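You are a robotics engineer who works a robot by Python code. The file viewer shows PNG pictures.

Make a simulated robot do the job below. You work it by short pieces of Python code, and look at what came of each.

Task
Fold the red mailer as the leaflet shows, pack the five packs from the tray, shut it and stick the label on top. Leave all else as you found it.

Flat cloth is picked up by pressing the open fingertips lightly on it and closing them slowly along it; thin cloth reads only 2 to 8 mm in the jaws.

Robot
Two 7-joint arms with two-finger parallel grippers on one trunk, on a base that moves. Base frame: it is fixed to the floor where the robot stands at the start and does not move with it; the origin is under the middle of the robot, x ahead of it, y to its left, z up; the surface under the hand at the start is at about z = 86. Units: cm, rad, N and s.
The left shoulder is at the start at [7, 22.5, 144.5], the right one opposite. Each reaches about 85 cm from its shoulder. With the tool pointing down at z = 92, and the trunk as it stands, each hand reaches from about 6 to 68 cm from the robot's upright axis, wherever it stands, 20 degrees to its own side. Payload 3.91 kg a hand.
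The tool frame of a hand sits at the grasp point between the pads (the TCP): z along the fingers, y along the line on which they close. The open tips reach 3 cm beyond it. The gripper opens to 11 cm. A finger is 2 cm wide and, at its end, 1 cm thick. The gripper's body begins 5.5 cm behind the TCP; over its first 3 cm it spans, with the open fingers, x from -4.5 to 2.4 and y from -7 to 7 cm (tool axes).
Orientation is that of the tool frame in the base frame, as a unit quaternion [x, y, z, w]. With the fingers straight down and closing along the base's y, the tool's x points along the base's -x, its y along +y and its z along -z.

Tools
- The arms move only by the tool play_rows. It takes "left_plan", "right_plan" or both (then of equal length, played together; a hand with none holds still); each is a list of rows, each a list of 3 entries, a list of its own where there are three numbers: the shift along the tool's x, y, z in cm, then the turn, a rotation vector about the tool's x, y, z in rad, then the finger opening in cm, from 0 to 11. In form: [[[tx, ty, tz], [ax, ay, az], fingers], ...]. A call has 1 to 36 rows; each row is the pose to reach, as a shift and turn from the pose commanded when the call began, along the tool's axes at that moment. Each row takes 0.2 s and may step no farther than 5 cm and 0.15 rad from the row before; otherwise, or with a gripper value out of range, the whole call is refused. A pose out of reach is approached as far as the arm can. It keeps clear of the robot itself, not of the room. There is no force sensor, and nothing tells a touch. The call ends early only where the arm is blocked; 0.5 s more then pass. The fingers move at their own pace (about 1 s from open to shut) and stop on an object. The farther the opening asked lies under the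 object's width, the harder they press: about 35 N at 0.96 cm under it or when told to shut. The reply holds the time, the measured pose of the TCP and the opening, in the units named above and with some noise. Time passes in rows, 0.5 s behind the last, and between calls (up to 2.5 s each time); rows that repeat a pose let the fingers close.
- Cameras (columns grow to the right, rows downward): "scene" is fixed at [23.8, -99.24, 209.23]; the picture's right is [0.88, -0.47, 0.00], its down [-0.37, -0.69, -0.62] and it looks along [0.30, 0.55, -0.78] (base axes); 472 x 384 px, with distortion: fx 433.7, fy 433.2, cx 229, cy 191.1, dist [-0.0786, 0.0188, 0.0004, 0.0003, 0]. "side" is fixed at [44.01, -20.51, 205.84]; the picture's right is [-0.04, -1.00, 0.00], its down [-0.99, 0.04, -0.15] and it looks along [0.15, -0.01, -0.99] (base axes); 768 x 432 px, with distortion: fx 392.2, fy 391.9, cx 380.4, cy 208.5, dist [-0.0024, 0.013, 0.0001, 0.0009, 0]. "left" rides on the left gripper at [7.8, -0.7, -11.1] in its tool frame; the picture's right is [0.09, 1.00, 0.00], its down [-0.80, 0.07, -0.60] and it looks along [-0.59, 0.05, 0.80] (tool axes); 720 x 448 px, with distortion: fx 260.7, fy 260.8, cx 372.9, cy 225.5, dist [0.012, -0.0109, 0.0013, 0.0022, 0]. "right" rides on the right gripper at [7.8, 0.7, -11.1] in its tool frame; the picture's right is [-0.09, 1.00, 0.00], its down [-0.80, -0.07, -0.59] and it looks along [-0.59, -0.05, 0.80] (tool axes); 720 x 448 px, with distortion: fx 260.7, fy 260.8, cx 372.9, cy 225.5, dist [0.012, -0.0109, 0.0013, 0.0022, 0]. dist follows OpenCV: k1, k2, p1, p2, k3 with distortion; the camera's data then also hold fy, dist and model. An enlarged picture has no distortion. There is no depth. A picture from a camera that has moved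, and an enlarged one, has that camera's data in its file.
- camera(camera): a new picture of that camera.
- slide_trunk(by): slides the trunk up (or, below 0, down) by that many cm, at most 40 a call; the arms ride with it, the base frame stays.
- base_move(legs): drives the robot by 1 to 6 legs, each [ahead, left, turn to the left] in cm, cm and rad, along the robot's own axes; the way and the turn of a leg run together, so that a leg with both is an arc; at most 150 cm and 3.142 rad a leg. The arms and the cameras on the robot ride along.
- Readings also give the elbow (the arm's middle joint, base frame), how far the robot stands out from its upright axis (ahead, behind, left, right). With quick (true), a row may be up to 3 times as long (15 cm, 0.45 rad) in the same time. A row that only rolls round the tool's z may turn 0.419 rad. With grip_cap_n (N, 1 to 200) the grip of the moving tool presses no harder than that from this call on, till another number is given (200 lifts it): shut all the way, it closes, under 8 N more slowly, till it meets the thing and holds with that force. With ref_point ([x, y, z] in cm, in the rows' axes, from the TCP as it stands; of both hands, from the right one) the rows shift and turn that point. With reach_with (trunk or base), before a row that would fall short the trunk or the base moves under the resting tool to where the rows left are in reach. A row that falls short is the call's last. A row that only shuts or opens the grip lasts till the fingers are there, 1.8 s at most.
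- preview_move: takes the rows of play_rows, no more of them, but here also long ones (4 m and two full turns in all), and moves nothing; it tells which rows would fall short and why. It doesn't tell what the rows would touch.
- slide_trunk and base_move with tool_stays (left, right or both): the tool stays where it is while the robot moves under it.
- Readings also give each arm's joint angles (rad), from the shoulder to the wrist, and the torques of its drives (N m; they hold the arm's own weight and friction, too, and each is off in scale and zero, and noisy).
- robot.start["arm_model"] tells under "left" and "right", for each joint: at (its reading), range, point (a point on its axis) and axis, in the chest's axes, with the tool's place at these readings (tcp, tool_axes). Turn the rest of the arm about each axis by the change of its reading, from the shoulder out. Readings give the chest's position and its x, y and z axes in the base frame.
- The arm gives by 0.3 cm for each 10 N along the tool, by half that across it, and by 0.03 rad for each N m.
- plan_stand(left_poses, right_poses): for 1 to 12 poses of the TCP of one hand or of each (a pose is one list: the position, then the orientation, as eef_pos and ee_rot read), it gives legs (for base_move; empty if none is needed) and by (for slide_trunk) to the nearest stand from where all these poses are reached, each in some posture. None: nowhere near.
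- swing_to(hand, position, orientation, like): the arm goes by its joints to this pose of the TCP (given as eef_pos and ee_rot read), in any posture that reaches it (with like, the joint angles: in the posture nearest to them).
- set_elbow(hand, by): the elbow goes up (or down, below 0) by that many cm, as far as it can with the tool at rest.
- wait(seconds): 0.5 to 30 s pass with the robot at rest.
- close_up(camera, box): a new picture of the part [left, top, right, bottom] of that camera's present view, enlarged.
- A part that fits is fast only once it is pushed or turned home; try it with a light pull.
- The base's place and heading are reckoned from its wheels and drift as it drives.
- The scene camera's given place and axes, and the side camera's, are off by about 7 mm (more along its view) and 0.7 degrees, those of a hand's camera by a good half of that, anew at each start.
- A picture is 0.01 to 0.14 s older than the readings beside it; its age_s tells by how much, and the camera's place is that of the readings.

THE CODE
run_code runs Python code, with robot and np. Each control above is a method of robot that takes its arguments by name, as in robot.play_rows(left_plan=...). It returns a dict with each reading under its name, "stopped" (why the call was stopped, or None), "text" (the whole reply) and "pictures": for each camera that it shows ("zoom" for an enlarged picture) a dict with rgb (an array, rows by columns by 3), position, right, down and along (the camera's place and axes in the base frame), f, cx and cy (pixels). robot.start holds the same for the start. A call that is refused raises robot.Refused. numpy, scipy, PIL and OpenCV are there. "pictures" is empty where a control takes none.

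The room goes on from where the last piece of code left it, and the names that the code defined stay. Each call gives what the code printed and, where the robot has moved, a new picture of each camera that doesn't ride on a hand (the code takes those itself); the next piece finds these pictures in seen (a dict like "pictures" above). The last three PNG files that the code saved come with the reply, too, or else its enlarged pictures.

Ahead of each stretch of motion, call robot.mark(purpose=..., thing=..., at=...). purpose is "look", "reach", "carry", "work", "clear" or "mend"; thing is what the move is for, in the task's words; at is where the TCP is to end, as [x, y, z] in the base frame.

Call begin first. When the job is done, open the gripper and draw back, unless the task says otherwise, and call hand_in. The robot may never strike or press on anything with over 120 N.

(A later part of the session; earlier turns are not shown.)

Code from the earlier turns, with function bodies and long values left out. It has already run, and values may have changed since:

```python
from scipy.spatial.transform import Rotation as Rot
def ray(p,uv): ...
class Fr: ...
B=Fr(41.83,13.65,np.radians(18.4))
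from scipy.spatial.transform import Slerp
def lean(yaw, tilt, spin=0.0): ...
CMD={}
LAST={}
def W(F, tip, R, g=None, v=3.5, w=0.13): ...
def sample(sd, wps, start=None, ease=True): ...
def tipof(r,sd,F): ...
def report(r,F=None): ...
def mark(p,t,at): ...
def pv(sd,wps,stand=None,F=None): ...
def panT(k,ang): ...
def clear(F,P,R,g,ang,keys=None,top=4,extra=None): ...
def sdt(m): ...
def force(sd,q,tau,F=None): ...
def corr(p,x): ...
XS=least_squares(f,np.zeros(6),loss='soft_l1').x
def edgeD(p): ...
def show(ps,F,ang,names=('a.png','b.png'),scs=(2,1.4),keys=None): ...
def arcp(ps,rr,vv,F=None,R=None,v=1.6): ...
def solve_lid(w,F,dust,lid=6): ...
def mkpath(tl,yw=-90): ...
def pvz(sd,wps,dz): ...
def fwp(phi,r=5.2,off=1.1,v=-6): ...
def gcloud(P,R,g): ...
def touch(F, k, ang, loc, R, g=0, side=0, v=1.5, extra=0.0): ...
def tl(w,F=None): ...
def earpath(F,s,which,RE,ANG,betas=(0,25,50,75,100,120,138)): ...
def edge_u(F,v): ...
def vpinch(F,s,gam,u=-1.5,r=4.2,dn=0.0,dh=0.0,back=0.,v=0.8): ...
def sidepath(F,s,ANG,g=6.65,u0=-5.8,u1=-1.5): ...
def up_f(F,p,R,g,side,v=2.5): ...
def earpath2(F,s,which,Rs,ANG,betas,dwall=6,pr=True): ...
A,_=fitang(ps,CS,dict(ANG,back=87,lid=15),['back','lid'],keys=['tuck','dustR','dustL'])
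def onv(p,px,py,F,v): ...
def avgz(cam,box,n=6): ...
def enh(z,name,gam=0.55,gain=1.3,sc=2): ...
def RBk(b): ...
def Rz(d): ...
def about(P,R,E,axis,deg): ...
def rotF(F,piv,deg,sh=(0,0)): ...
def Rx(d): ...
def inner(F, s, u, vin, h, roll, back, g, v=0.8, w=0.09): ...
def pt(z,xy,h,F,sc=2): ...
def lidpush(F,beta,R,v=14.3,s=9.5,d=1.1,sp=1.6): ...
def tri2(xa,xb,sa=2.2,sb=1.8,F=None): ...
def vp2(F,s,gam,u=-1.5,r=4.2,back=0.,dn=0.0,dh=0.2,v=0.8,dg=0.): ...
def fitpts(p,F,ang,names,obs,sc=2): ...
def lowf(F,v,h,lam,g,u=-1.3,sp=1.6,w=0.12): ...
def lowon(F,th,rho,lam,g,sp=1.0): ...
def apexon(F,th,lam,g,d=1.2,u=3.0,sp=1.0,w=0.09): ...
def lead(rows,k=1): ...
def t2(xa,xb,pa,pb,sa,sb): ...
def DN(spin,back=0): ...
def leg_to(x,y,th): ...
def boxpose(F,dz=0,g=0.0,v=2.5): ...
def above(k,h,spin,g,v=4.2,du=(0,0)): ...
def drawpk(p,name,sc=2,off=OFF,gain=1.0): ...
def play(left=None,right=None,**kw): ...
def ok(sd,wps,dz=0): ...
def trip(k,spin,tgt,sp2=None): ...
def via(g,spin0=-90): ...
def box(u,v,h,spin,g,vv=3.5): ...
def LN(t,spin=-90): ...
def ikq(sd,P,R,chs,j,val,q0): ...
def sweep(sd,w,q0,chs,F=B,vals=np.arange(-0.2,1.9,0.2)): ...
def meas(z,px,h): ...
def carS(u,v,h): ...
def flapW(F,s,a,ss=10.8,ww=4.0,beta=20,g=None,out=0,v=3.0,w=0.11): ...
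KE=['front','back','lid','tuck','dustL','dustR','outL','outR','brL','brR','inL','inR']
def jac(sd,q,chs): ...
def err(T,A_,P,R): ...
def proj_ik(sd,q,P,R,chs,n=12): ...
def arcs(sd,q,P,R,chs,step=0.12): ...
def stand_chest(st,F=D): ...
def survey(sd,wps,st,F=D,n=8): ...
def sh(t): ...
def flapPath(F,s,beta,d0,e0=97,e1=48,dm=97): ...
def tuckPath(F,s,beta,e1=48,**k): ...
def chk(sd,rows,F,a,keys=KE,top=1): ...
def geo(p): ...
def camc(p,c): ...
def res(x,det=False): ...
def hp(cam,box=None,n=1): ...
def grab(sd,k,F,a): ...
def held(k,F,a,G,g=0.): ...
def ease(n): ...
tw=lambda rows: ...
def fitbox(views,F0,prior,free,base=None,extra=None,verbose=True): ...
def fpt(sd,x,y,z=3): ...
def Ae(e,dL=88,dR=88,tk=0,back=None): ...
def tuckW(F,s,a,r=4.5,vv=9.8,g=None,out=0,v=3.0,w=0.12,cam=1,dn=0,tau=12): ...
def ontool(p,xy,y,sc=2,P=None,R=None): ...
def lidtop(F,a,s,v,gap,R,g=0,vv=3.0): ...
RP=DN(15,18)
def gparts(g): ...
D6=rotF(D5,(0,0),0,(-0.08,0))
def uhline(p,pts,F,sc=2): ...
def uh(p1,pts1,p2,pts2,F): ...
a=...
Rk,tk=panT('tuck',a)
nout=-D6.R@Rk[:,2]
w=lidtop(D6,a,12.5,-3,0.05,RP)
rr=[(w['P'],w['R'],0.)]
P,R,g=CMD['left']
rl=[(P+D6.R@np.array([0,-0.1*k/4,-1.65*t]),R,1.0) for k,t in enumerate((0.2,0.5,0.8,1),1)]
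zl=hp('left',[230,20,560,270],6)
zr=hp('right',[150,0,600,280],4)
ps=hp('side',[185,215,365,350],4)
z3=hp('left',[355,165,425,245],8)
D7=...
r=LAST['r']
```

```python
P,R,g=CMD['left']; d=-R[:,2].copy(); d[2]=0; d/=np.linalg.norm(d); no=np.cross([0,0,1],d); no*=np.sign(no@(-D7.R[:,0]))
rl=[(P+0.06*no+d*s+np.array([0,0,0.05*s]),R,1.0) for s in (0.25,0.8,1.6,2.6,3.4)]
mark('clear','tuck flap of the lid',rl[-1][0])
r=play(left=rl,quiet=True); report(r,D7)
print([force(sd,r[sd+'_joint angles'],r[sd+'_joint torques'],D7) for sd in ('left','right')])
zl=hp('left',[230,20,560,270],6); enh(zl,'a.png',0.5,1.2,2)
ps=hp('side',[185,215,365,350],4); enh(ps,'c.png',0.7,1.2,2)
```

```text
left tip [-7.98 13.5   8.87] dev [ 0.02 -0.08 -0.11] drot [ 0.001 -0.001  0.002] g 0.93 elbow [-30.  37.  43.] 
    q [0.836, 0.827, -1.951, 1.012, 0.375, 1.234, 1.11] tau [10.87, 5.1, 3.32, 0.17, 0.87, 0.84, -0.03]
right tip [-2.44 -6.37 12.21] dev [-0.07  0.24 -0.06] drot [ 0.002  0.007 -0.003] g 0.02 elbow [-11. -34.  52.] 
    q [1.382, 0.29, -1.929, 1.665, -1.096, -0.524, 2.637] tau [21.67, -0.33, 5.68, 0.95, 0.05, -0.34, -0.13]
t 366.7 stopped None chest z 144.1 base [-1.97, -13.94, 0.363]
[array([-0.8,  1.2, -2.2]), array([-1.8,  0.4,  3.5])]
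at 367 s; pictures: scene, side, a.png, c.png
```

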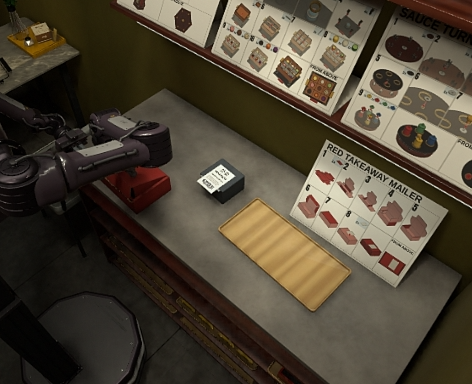

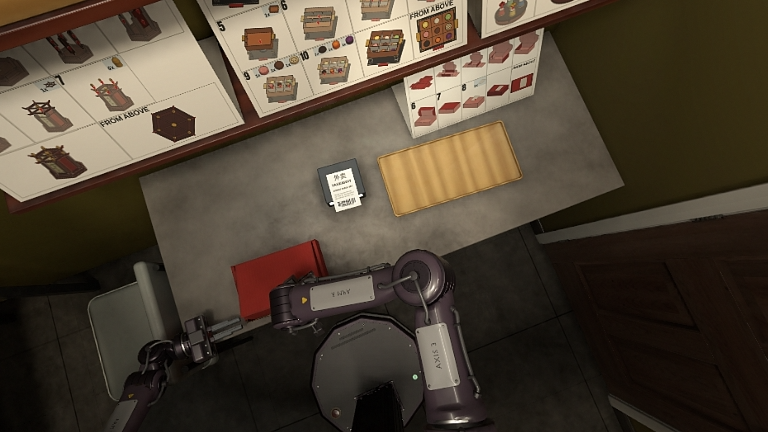

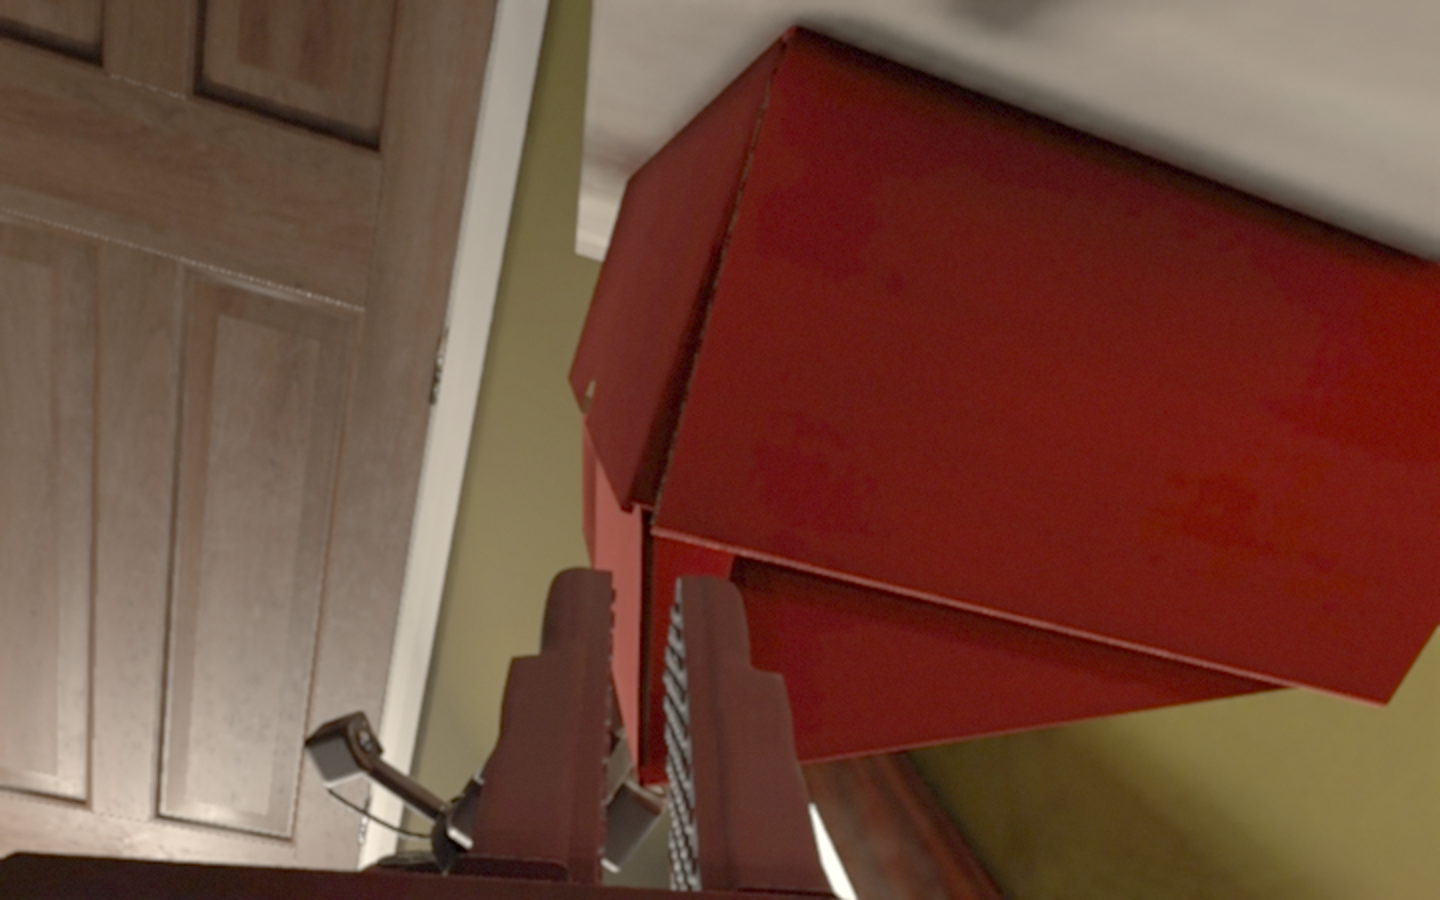

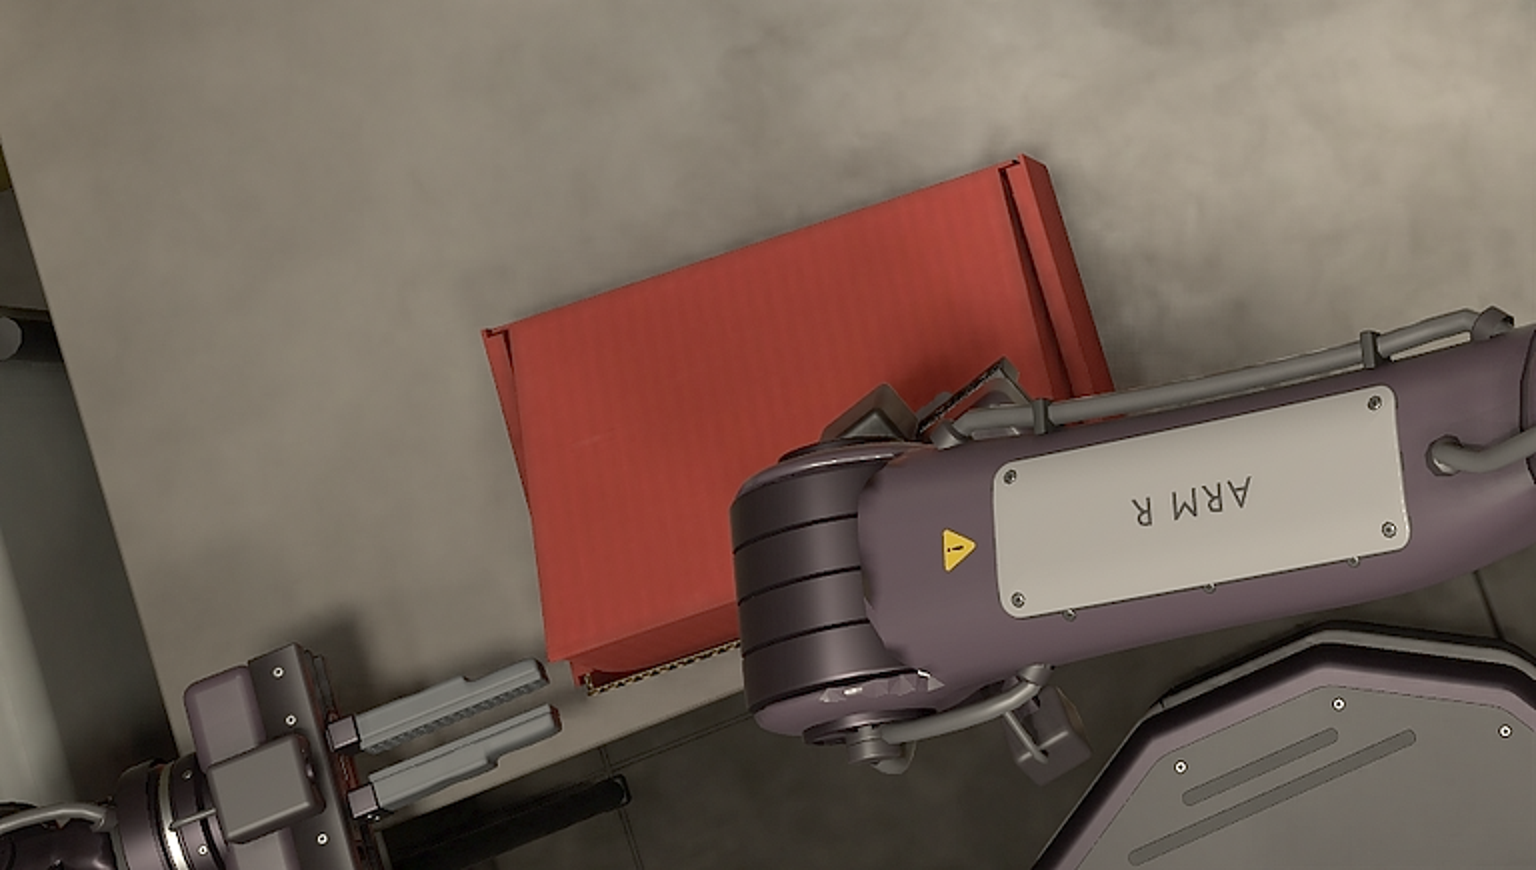

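```python
BK=91.6; A['front']=85.6
a=Ae(21.8,87,87,99.5)
r=LAST['r']; CMD['right'][0]=CMD['right'][0]+0.7*(np.array(r['right_eef_pos'])-CMD['right'][0])
GP=grab('right','lid',D7,a)
Rk,tk=panT('lid',a); print((tipof(r,'right',D7)-tk)@Rk-np.array([15.2,0,0.1]))
rr=[held('lid',D7,Ae(21.8+(-0.3-21.8)*t),GP) for t in ease(8)]
print(tl(dict(P=rr[-1][0],R=rr[-1][1]),D7))
if ok('right',tw(rr)):
    mark('work','lid of the mailer',rr[-1][0])
    r=play(right=rr,quiet=True); report(r,D7)
    print([force(sd,r[sd+'_joint angles'],r[sd+'_joint torques'],D7) for sd in ('left','right')])
    zl=hp('left',[230,20,560,270],6); enh(zl,'a.png',0.5,1.2,2)
    zr=hp('right',[150,0,650,300],4); enh(zr,'b.png',0.6,1.2,2)
    ps=hp('side',[185,215,365,350],4); enh(ps,'c.png',0.7,1.2,2)
```

```text
[11.13200898 -6.37287843 -0.6790842 ]
[-3.5 -6.4  8.1]
left tip [-7.99 13.48  8.9 ] dev [ 0.02 -0.1  -0.07] drot [ 0.001 -0.002 -0.001] g 0.93 elbow [-30.  37.  43.] 
    q [0.841, 0.829, -1.955, 1.021, 0.375, 1.229, 1.112] tau [11.71, 5.57, 2.92, 0.69, 0.85, 0.76, 0.01]
right tip [-3.55 -6.32  8.26] dev [-0.09  0.13  0.15] drot [ 0.003 -0.001 -0.001] g 0.02 elbow [-13. -33.  46.] 
    q [1.194, 0.258, -2.063, 1.7, -0.838, -1.129, 2.569] tau [18.06, -0.33, 4.28, 1.85, -0.12, -0.54, -0.2]
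t 368.7 stopped None chest z 143.85 base [-1.97, -13.94, 0.363]
[array([-0.8,  1.2, -2.2]), array([-0.4, -0.1, -2.6])]
at 369 s; pictures: scene, side, a.png, b.png, c.png
```

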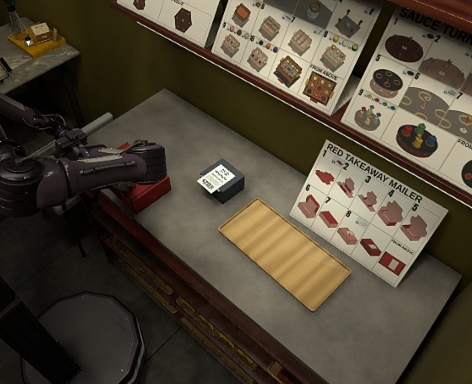

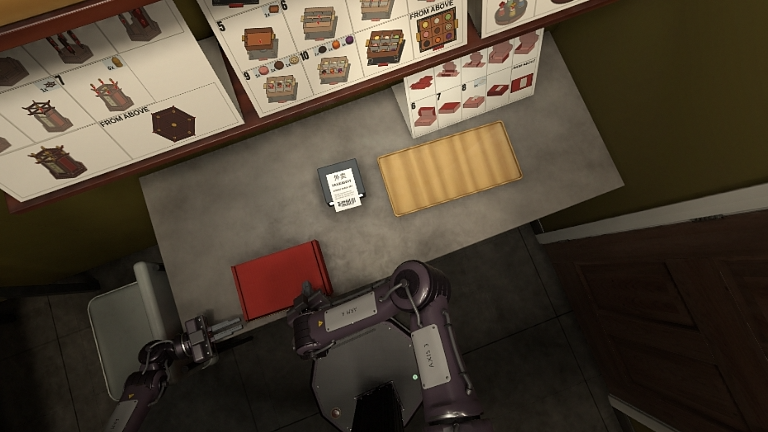

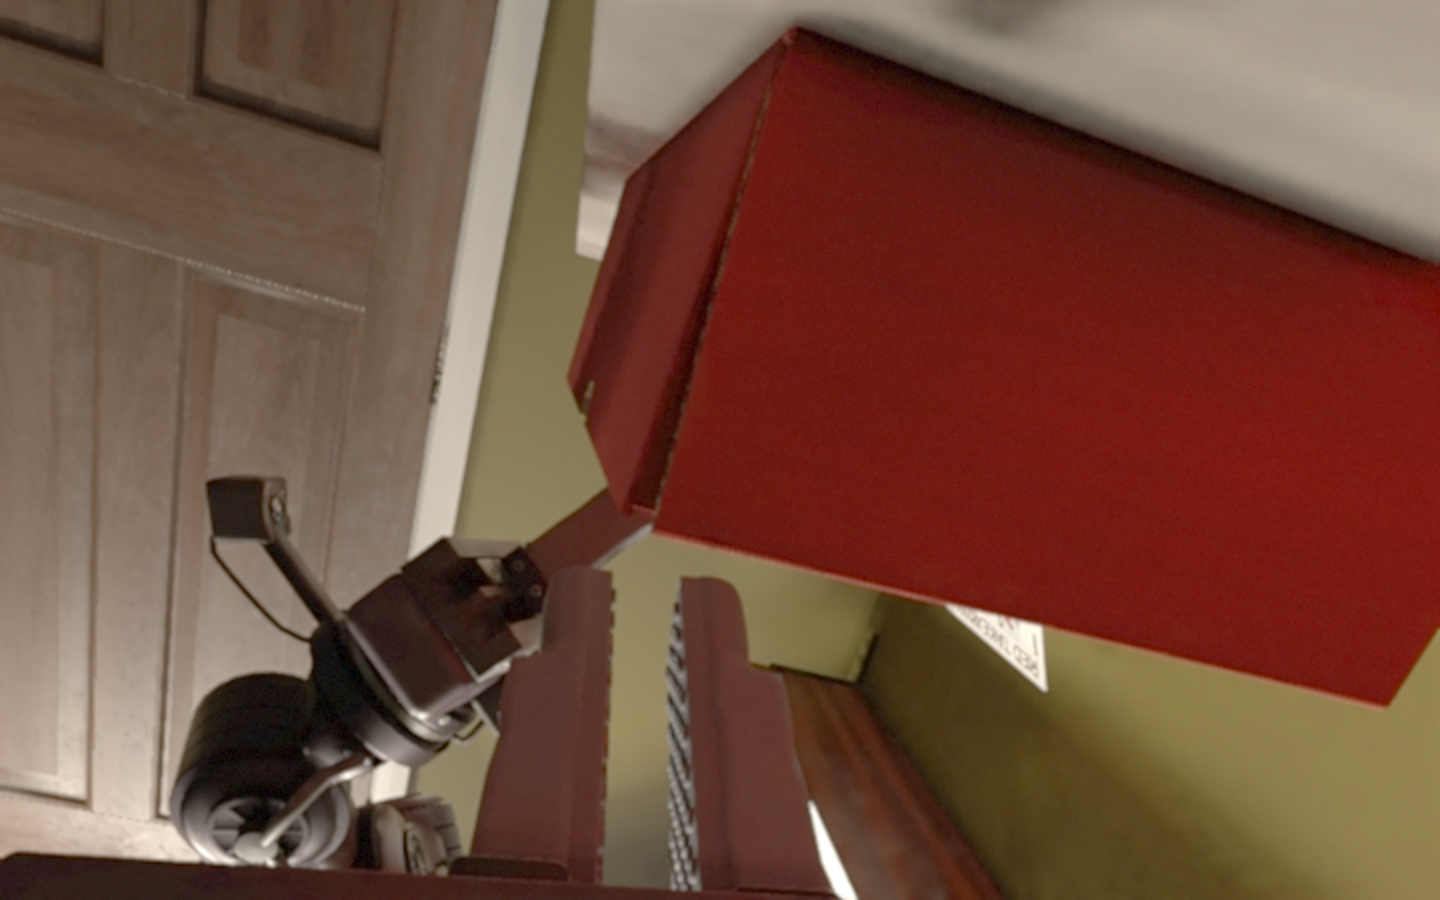

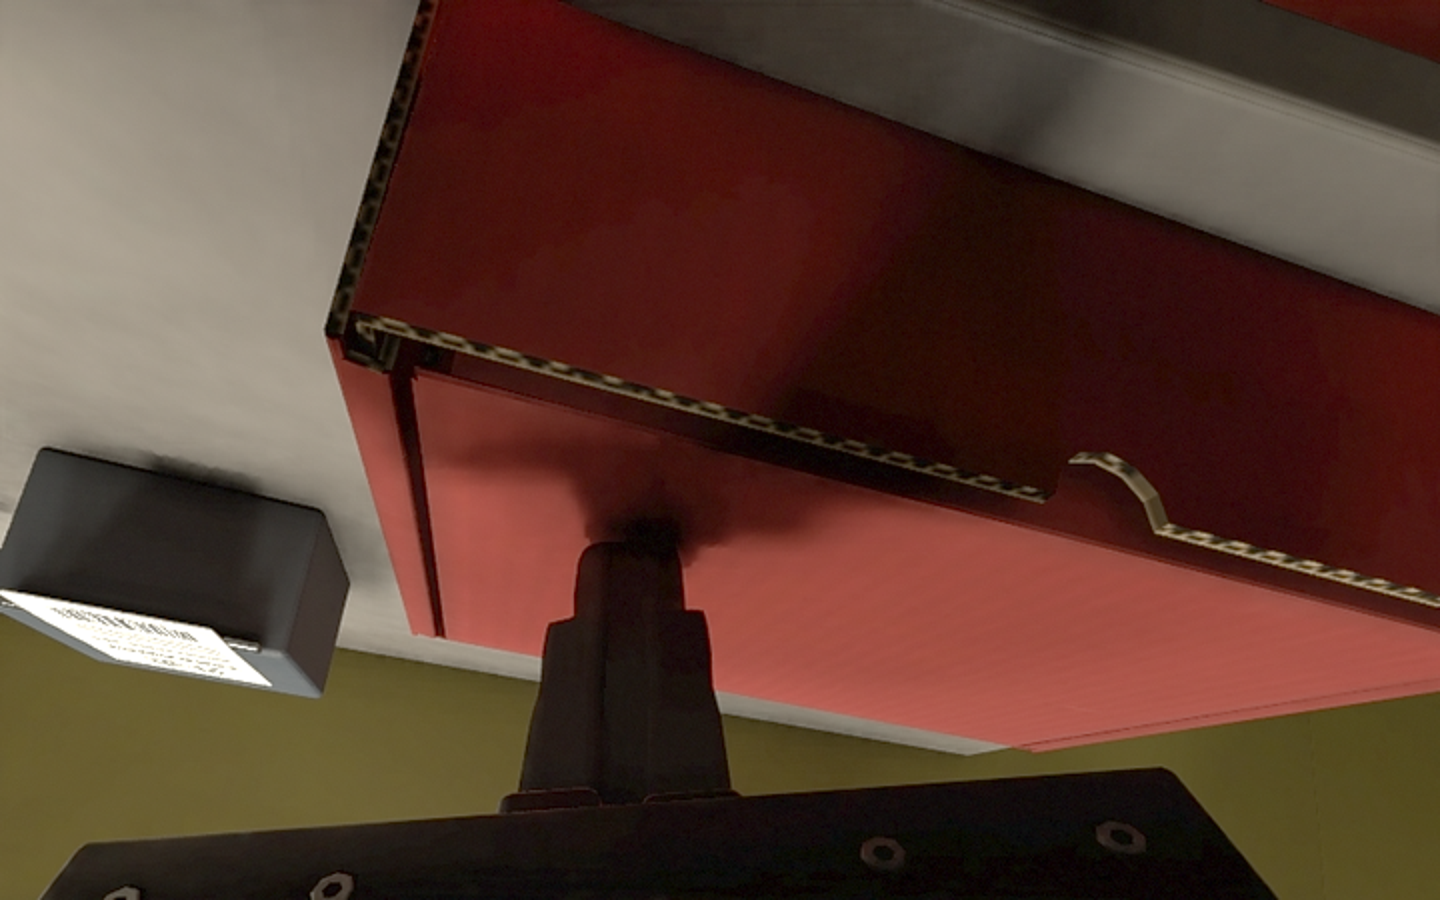

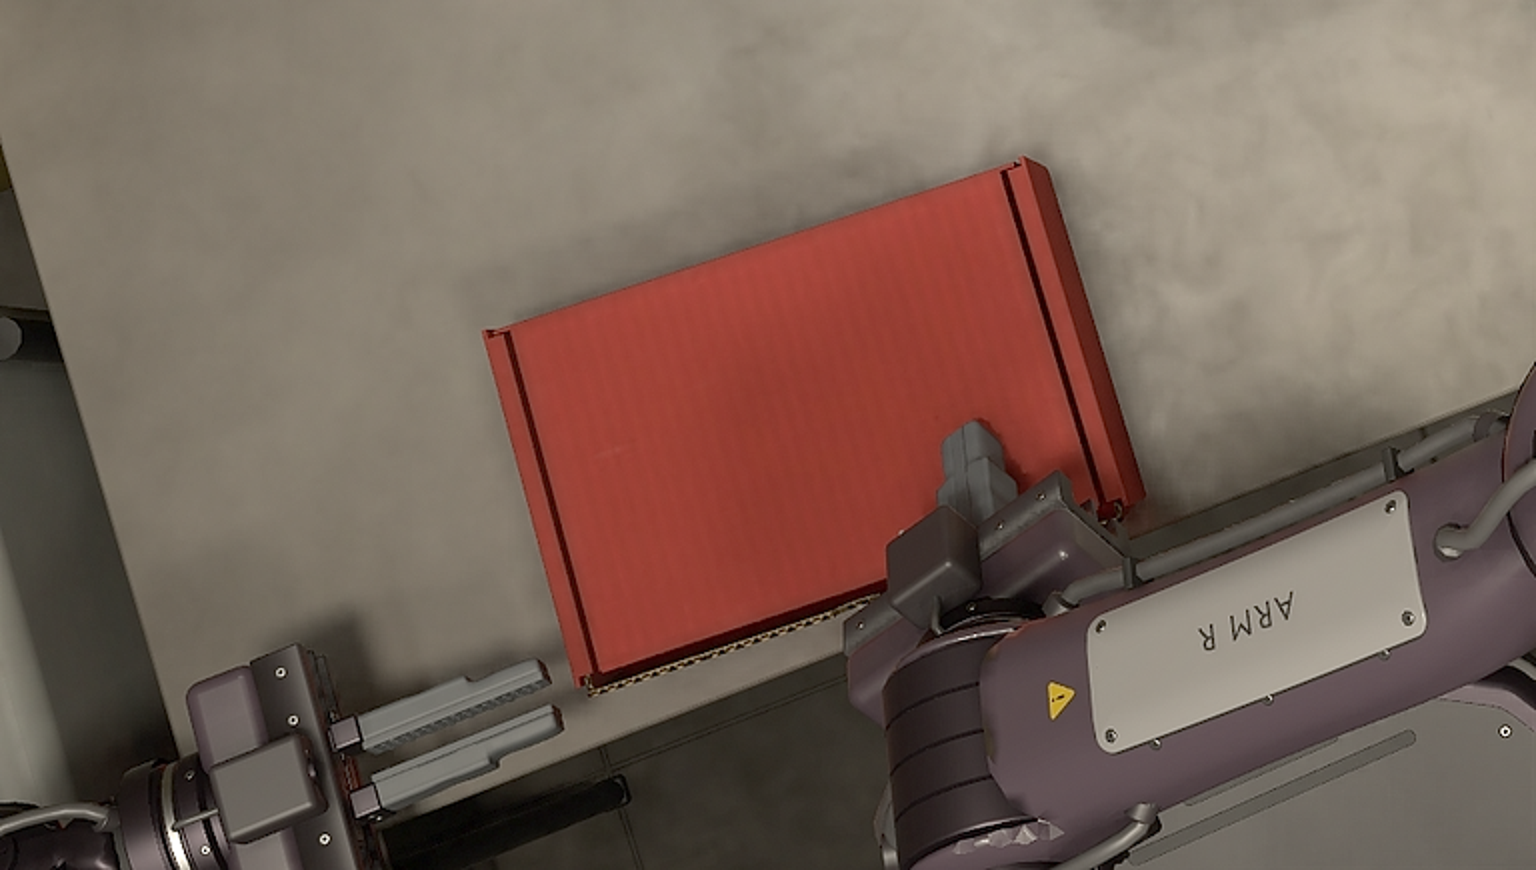

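```python
zs=hp('side',[305,150,385,220],5); enh(zs,'a.png',1.3,1.0,2)
zr=hp('right',[70,150,260,270],5); enh(zr,'b.png',1.0,1.0,2)
zc=corr(avgz('scene',[188,150,254,206],5),XS); enh(zc,'c.png',1.0,1.0,2.5); print(zs['rgb'].shape,zr['rgb'].shape,zc['rgb'].shape)
```

```text
(435, 768, 3) (450, 720, 3) (383, 472, 3)
at 369 s; pictures: a.png, b.png, c.png
```

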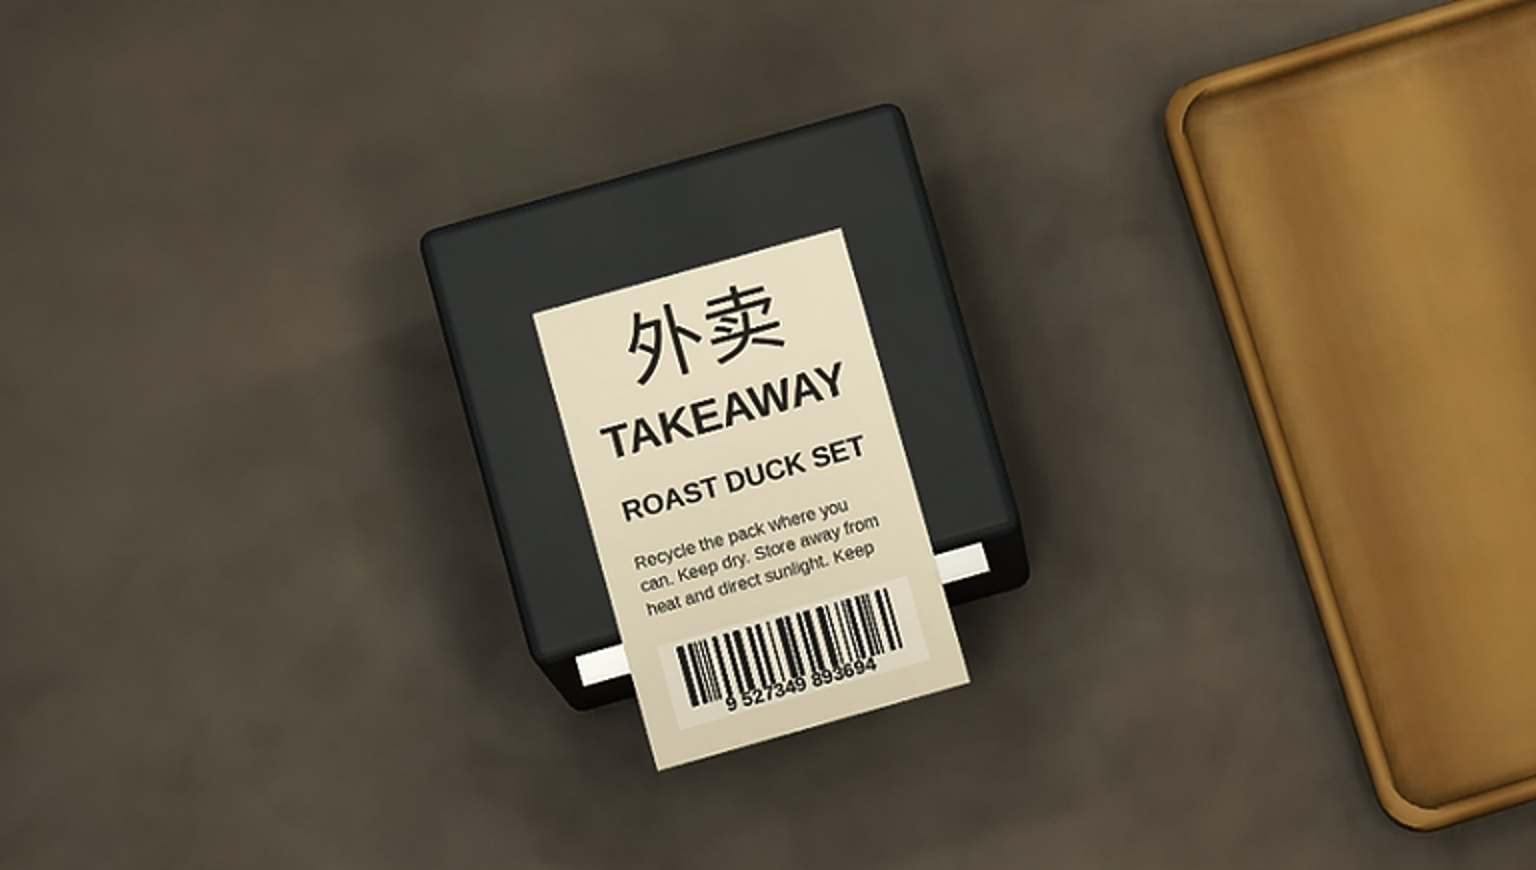

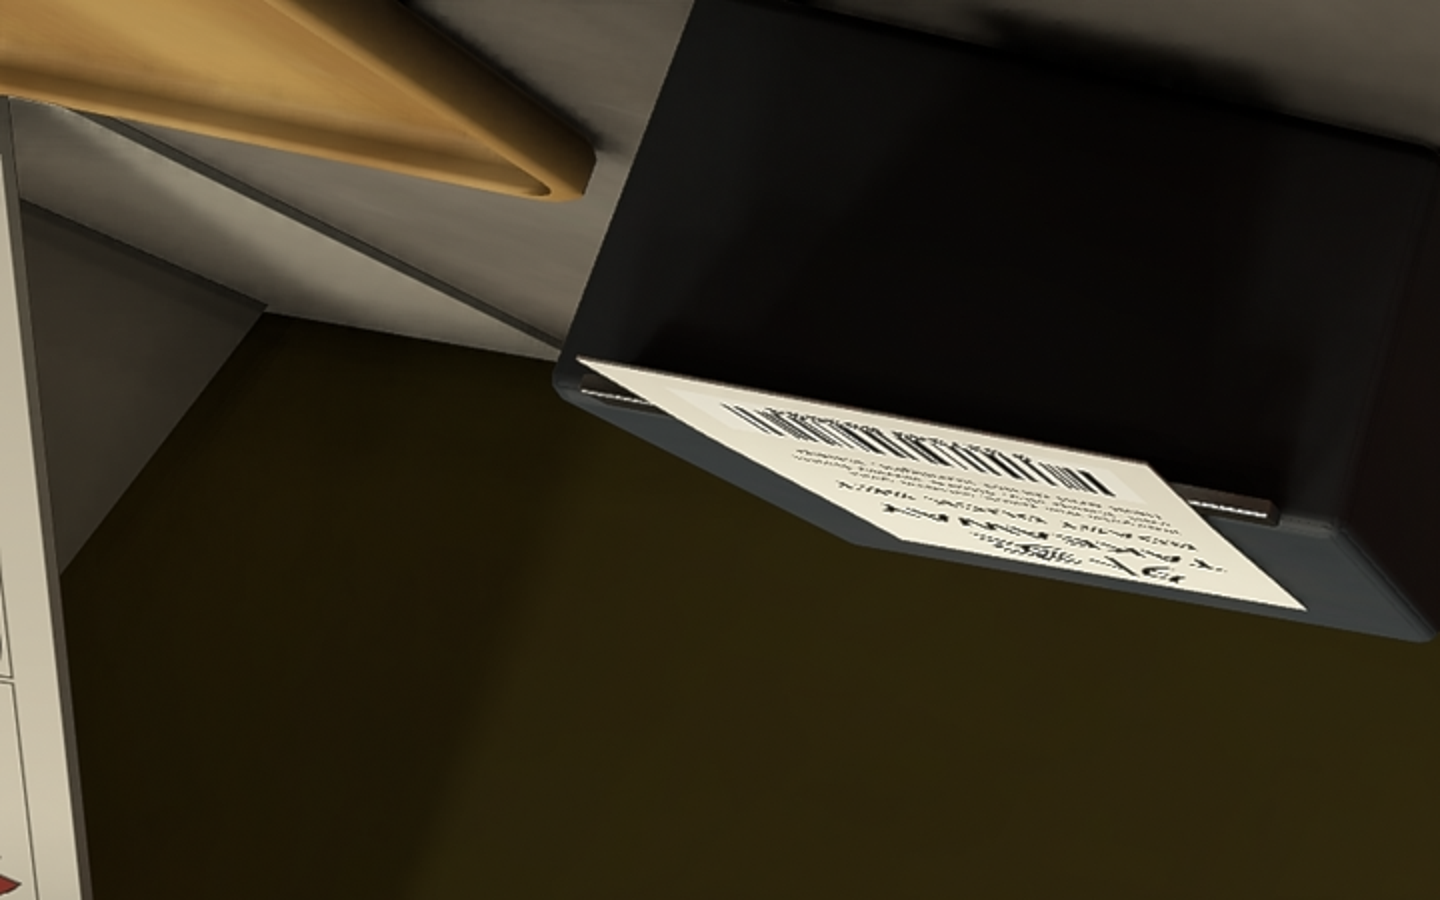

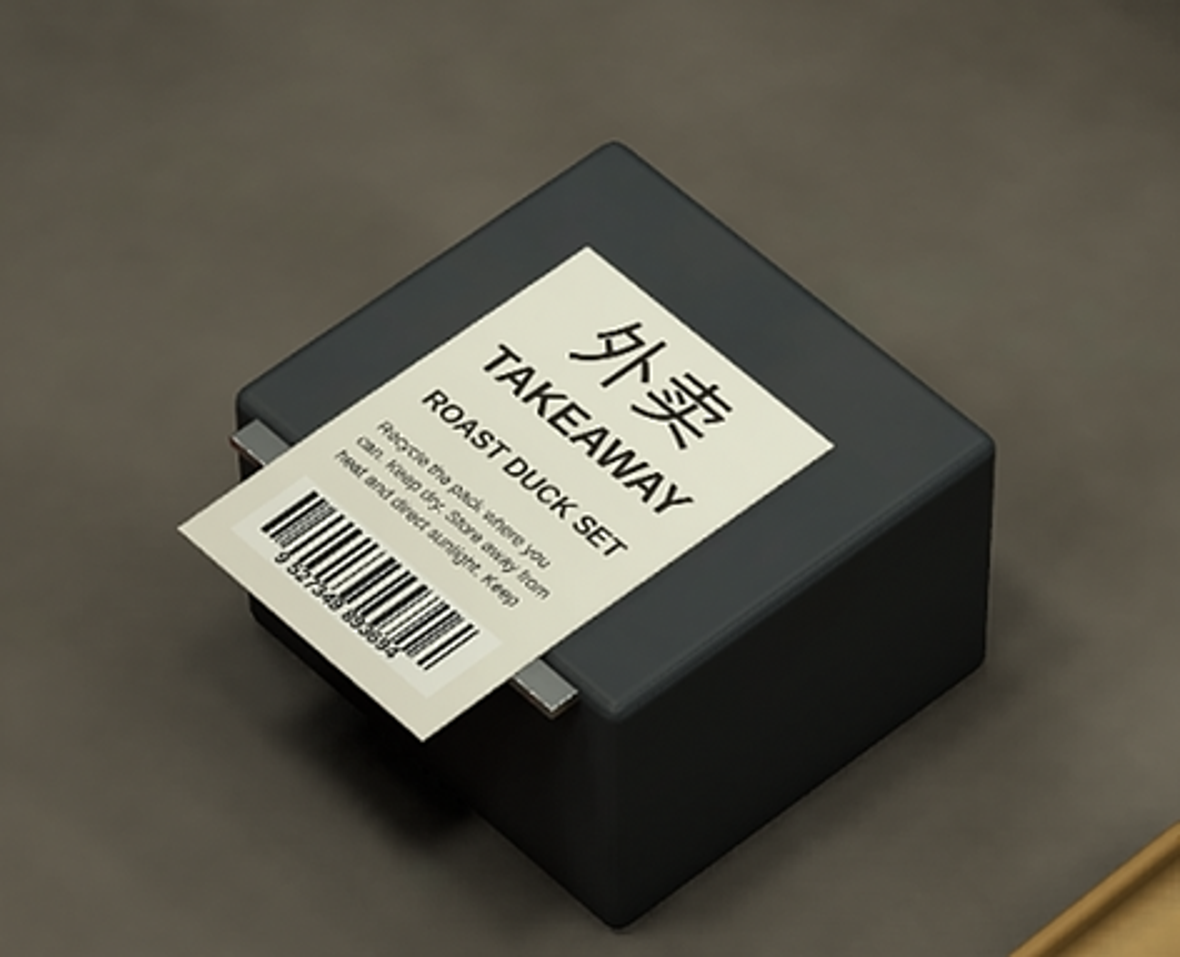

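```python
def tri_(obs):
    M=np.zeros((3,3)); b=np.zeros(3); rs=[]
    for p,xy,sc in obs:
        o,v=ray(p,((xy[0]+.5)/sc-.5,(xy[1]+.5)/sc-.5)); v=v/np.linalg.norm(v); Q=np.eye(3)-np.outer(v,v); M+=Q; b+=Q@o; rs.append((o,Q))
    X=np.linalg.solve(M,b); return X,max(np.linalg.norm(Q@(X-o)) for o,Q in rs)
pts={'nl':((658,770),(1149,464)),'nr':((970,682),(577,358)),'fl':((533,314),(1306,609)),'fr':((841,228),(902,539)),'barL':((584,686),(1268,518)),'barR':((990,571),(581,392))}
LB={}
for k,(s_,r_) in pts.items():
    X,e=tri_([(zs,s_,2),(zr,r_,2)]); LB[k]=X; print(k,B.l(X).round(2),round(e,2))
u_=(LB['fl']+LB['fr']-LB['nl']-LB['nr'])/2; v_=(LB['fl']-LB['fr']+LB['nl']-LB['nr'])/2
thL=(np.arctan2(u_[1],u_[0])+np.arctan2(v_[1],v_[0])-np.pi/2)/2; c_=(LB['nl']+LB['nr'])/2
print(np.linalg.norm(u_),np.linalg.norm(v_),np.degrees(thL-B.th))
LF=Fr(c_[0],c_[1],thL,c_[2]); print({k:LF.l(x).round(2) for k,x in LB.items()})
```

```text
nl [ 11.77 -26.46   7.65] 0.12
nr [ 11.18 -33.94   7.67] 0.1
fl [ 23.02 -27.35   7.82] 0.17
fr [ 22.44 -34.82   7.84] 0.13
barL [ 14.24 -25.5    7.69] 0.12
barR [ 13.49 -35.27   7.71] 0.09
11.294562352873076 7.4980381804571765 -4.487661015434496
{'nl': array([ 0.  ,  3.75, -0.01]), 'nr': array([-0.  , -3.75,  0.01]), 'fl': array([11.29,  3.75,  0.16]), 'fr': array([11.3 , -3.75,  0.18]), 'barL': array([2.39, 4.9 , 0.04]), 'barR': array([ 2.41, -4.9 ,  0.05])}
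at 369 s; pictures: none, as the robot has not moved
```

```python
def Ry(d): return Rot.from_euler('y',d,degrees=True).as_matrix()
def labR(yaw,cam,tilt=0.):
    z=np.array([np.cos(np.radians(yaw)),np.sin(np.radians(yaw)),0]); x=cam*np.array([-z[1],z[0],0]); y=np.cross(z,x)
    return Ry(tilt)@np.array([x,y,z]).T
P,R,g=CMD['right']
lift=dict(P=P+np.array([0,0,3.0])+D7.R@np.array([-0.5,-0.5,0]),R=R,g=0,v=2,w=0.13)
def labPath(yaw,cam):
    RL=labR(yaw,cam,2); z=RL[:,2]
    hov=W(LF,np.array([1.4,0,0])-4.2*z,RL,3.2,v=3.5)
    sl=Slerp([0,1],Rot.from_matrix([R,hov['R']]))
    mid=W(B,(-1,-23,13.5),B.R.T@sl(0.45).as_matrix(),3.2,v=3.5)
    mid2=W(B,(4,-31,9.5),B.R.T@sl(0.9).as_matrix(),3.2,v=3.5)
    pin=W(LF,(1.4,0,0),RL,3.2,v=1.5)
    RP_=labR(yaw,cam,8.2)
    car=[W(LF,(0.5,0,3),labR(yaw,cam,4),0),W(D7,(-2,-14,12.5),labR(yaw,cam,6),0),W(D7,(-4.05,-1.9,11.5),RP_,0),W(D7,(-4.05,-1.9,9.0),RP_,0),W(D7,np.array([-4.05,-1.9,9.5])-5*RP_[:,2],RP_,0)]
    return [lift,mid,mid2,hov],[pin],car
for cam in (1,-1):
    for yaw in (0,20,35):
        ap,pin,car=labPath(yaw,cam); print(cam,yaw,sh(pv('right',ap+pin+car)))
for sp in (0,-45,-90):
    pl_=[W(D7,(-7,16,13),D7.R.T@CMD['left'][1],0),W(D7,(-1,13,16),lean(-90,35,sp*0.5-30),0),W(D7,(4.5,4,13),DN(sp),0),W(D7,(4.5,-1.9,7.5),DN(sp),0),W(D7,(-3.5,-1.9,7.5),DN(sp),0)]
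    print(sp,sh(pv('left',pl_)))
```

```text
1 0 OK
1 20 OK
1 35 OK
-1 0 3, 4, 5, 6, 7 (3: joint 3, 5 ;  1.8 cm and 0.105 rad
-1 20 OK
-1 35 OK
0 5 (5: the arm would meet the other arm;  0.6 cm and 0.0 rad
-45 OK
-90 OK
at 369 s; pictures: scene, side
```

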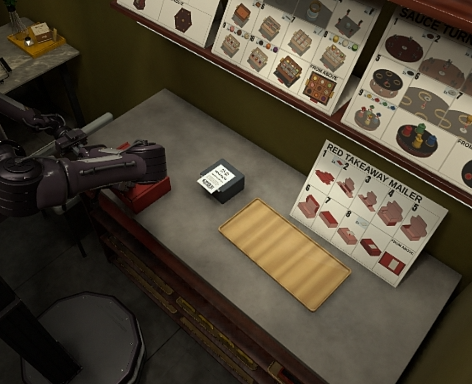

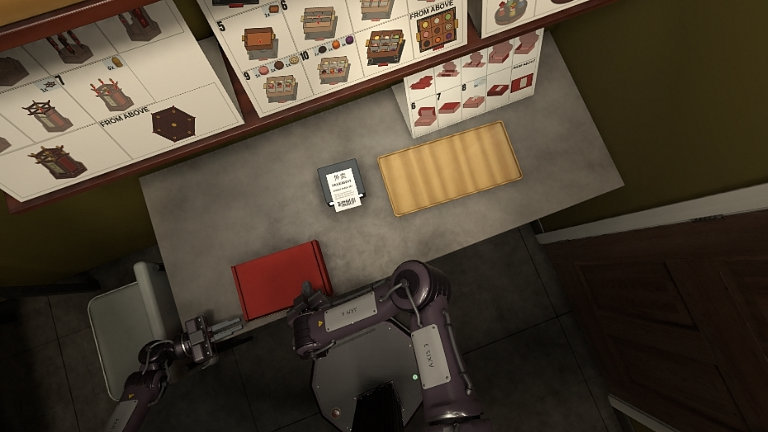

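```python
YAW=20
ap,pin,car=labPath(YAW,1)
a=Ae(1,87,87,88)
g1=np.array(np.meshgrid(np.linspace(3.05,14.5,24),np.linspace(-6,6,25),[-0.1,-2,-4,-6])).reshape(3,-1).T
bar=np.array(np.meshgrid([2.4,2.8],np.linspace(-4.9,4.9,21),[-0.05,-0.3])).reshape(3,-1).T
lab=np.array(np.meshgrid(np.linspace(0,11.3,24),np.linspace(-3.75,3.75,16),[0.])).reshape(3,-1).T
EX={'printer':LF.w(np.concatenate([g1,bar])),'label':LF.w(lab)}
rows=sample('right',ap+pin)
for i,(P_,R_,g_) in enumerate(rows):
    G_=gcloud(P_,R_,g_); Gb=B.l(G_); on=Gb[:,0]>-12.3
    print(i,tl(dict(P=P_,R=R_),B),clear(D7,P_,R_,g_,a,keys=KE,top=2,extra=EX),'low',Gb[on,2].min().round(1))
```

```text
0 [ -4.7 -12.3   9.2] [(0.6, 'lid', 'tip+'), (0.9, 'lid', 'tip-')] low 8.4
1 [ -5.  -12.6  11. ] [(2.5, 'lid', 'tip+'), (2.7, 'lid', 'tip-')] low 10.3
2 [ -4.5 -13.9  11.5] [(2.9, 'lid', 'tip+'), (3.1, 'lid', 'tip-')] low 10.7
3 [ -4.  -15.4  11.8] [(3.3, 'dustR', 'tip-'), (3.3, 'lid', 'tip+')] low 11.1
4 [ -3.4 -16.9  12.1] [(3.6, 'brR', 'tip-'), (3.6, 'dustR', 'tip-')] low 11.2
5 [ -2.8 -18.3  12.4] [(4.0, 'brR', 'tip-'), (4.0, 'outR', 'tip-')] low 11.3
6 [ -2.2 -19.8  12.7] [(4.8, 'brR', 'tip+'), (4.8, 'outR', 'tip+')] low 11.4
7 [ -1.6 -21.4  13.1] [(5.7, 'brR', 'tip+'), (5.7, 'outR', 'tip+')] low 11.4
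8 [ -1.  -22.9  13.5] [(6.8, 'brR', 'tip+'), (6.8, 'outR', 'tip+')] low 11.5
9 [ -0.3 -24.   13. ] [(7.1, 'brR', 'tip+'), (7.1, 'outR', 'tip+')] low 10.7
10 [  0.4 -25.1  12.4] [(7.5, 'brR', 'tip+'), (7.5, 'outR', 'tip+')] low 9.6
11 [  1.1 -26.2  11.8] [(8.1, 'brR', 'tip+'), (8.1, 'outR', 'tip+')] low 8.2
12 [  1.8 -27.4  11.2] [(8.0, 'front', 'cam'), (8.0, 'outR', 'cam')] low 6.9
13 [  2.6 -28.6  10.7] [(7.8, 'outR', 'cam'), (7.9, 'front', 'cam')] low 5.6
14 [  3.3 -29.8  10.1] [(7.9, 'label', 'tip-'), (7.9, 'outR', 'cam')] low 4.5
15 [  4.  -31.    9.5] [(7.1, 'label', 'tip-'), (7.8, 'label', 'tip+')] low 3.5
16 [  7.  -31.3   8.4] [(4.1, 'label', 'tip-'), (4.6, 'label', 'tip+')] low 2.1
17 [  9.4 -31.3   7.8] [(2.3, 'label', 'tip+'), (2.3, 'label', 'tip-')] low 1.2
18 [ 10.8 -30.9   7.7] [(1.6, 'label', 'tip-'), (1.7, 'label', 'tip+')] low 1.2
19 [ 12.2 -30.5   7.7] [(1.6, 'label', 'tip+'), (1.6, 'label', 'tip-')] low 1.1
20 [ 12.9 -30.3   7.7] [(1.4, 'printer', 'tip-'), (1.6, 'label', 'tip+')] low 1.1
at 369 s; pictures: none, as the robot has not moved
```

```python
P,R,g=CMD['right']
home=[(P+np.array([0,0,-0.2]),R,0.),(P+np.array([0,0,-0.4]),R,0.)]
r=play(right=home,quiet=True); print(tipof(r,'right',D7).round(2),force('right',r['right_joint angles'],r['right_joint torques'],D7))
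ap[0]['g']=0.; ap[2]['v']=3.0; ap[3]['v']=2.4
if ok('right',ap+pin):
    mark('reach','label',pin[0])
    r=play(right=ap,quiet=True); report(r,LF)
    zr=hp('right',[200,60,560,290],4); enh(zr,'a.png',0.7,1.1,2)
    ps=hp('side',[205,160,395,345],4); enh(ps,'b.png',0.7,1.2,2)
    zc=corr(avgz('scene',[100,150,250,240],4),XS); enh(zc,'c.png',0.7,1.1,2.5)
```

```text
[-3.51 -6.33  7.77] [-0.4 -0.5 -4.1]
left tip [-22.71  36.58   1.36] dev [-0.04  0.01 -0.09] drot [0.002 0.    0.001] g 0.93 elbow [-46.  59.  35.] 
    q [0.84, 0.827, -1.953, 1.016, 0.375, 1.232, 1.114] tau [11.31, 5.34, 3.16, 0.36, 0.91, 0.8, -0.03]
right tip [-2.48 -1.22  0.05] dev [ 0.06  0.2  -0.08] drot [0.002 0.003 0.003] g 3.21 elbow [-39. -20.  27.] 
    q [0.511, 0.557, -1.789, 0.904, 1.157, -0.075, 2.916] tau [15.35, 2.82, 2.76, 0.76, 1.9, 0.0, -0.13]
t 374.3 stopped None chest z 143.85 base [-1.97, -13.94, 0.363]
at 374 s; pictures: scene, side, a.png, b.png, c.png
```

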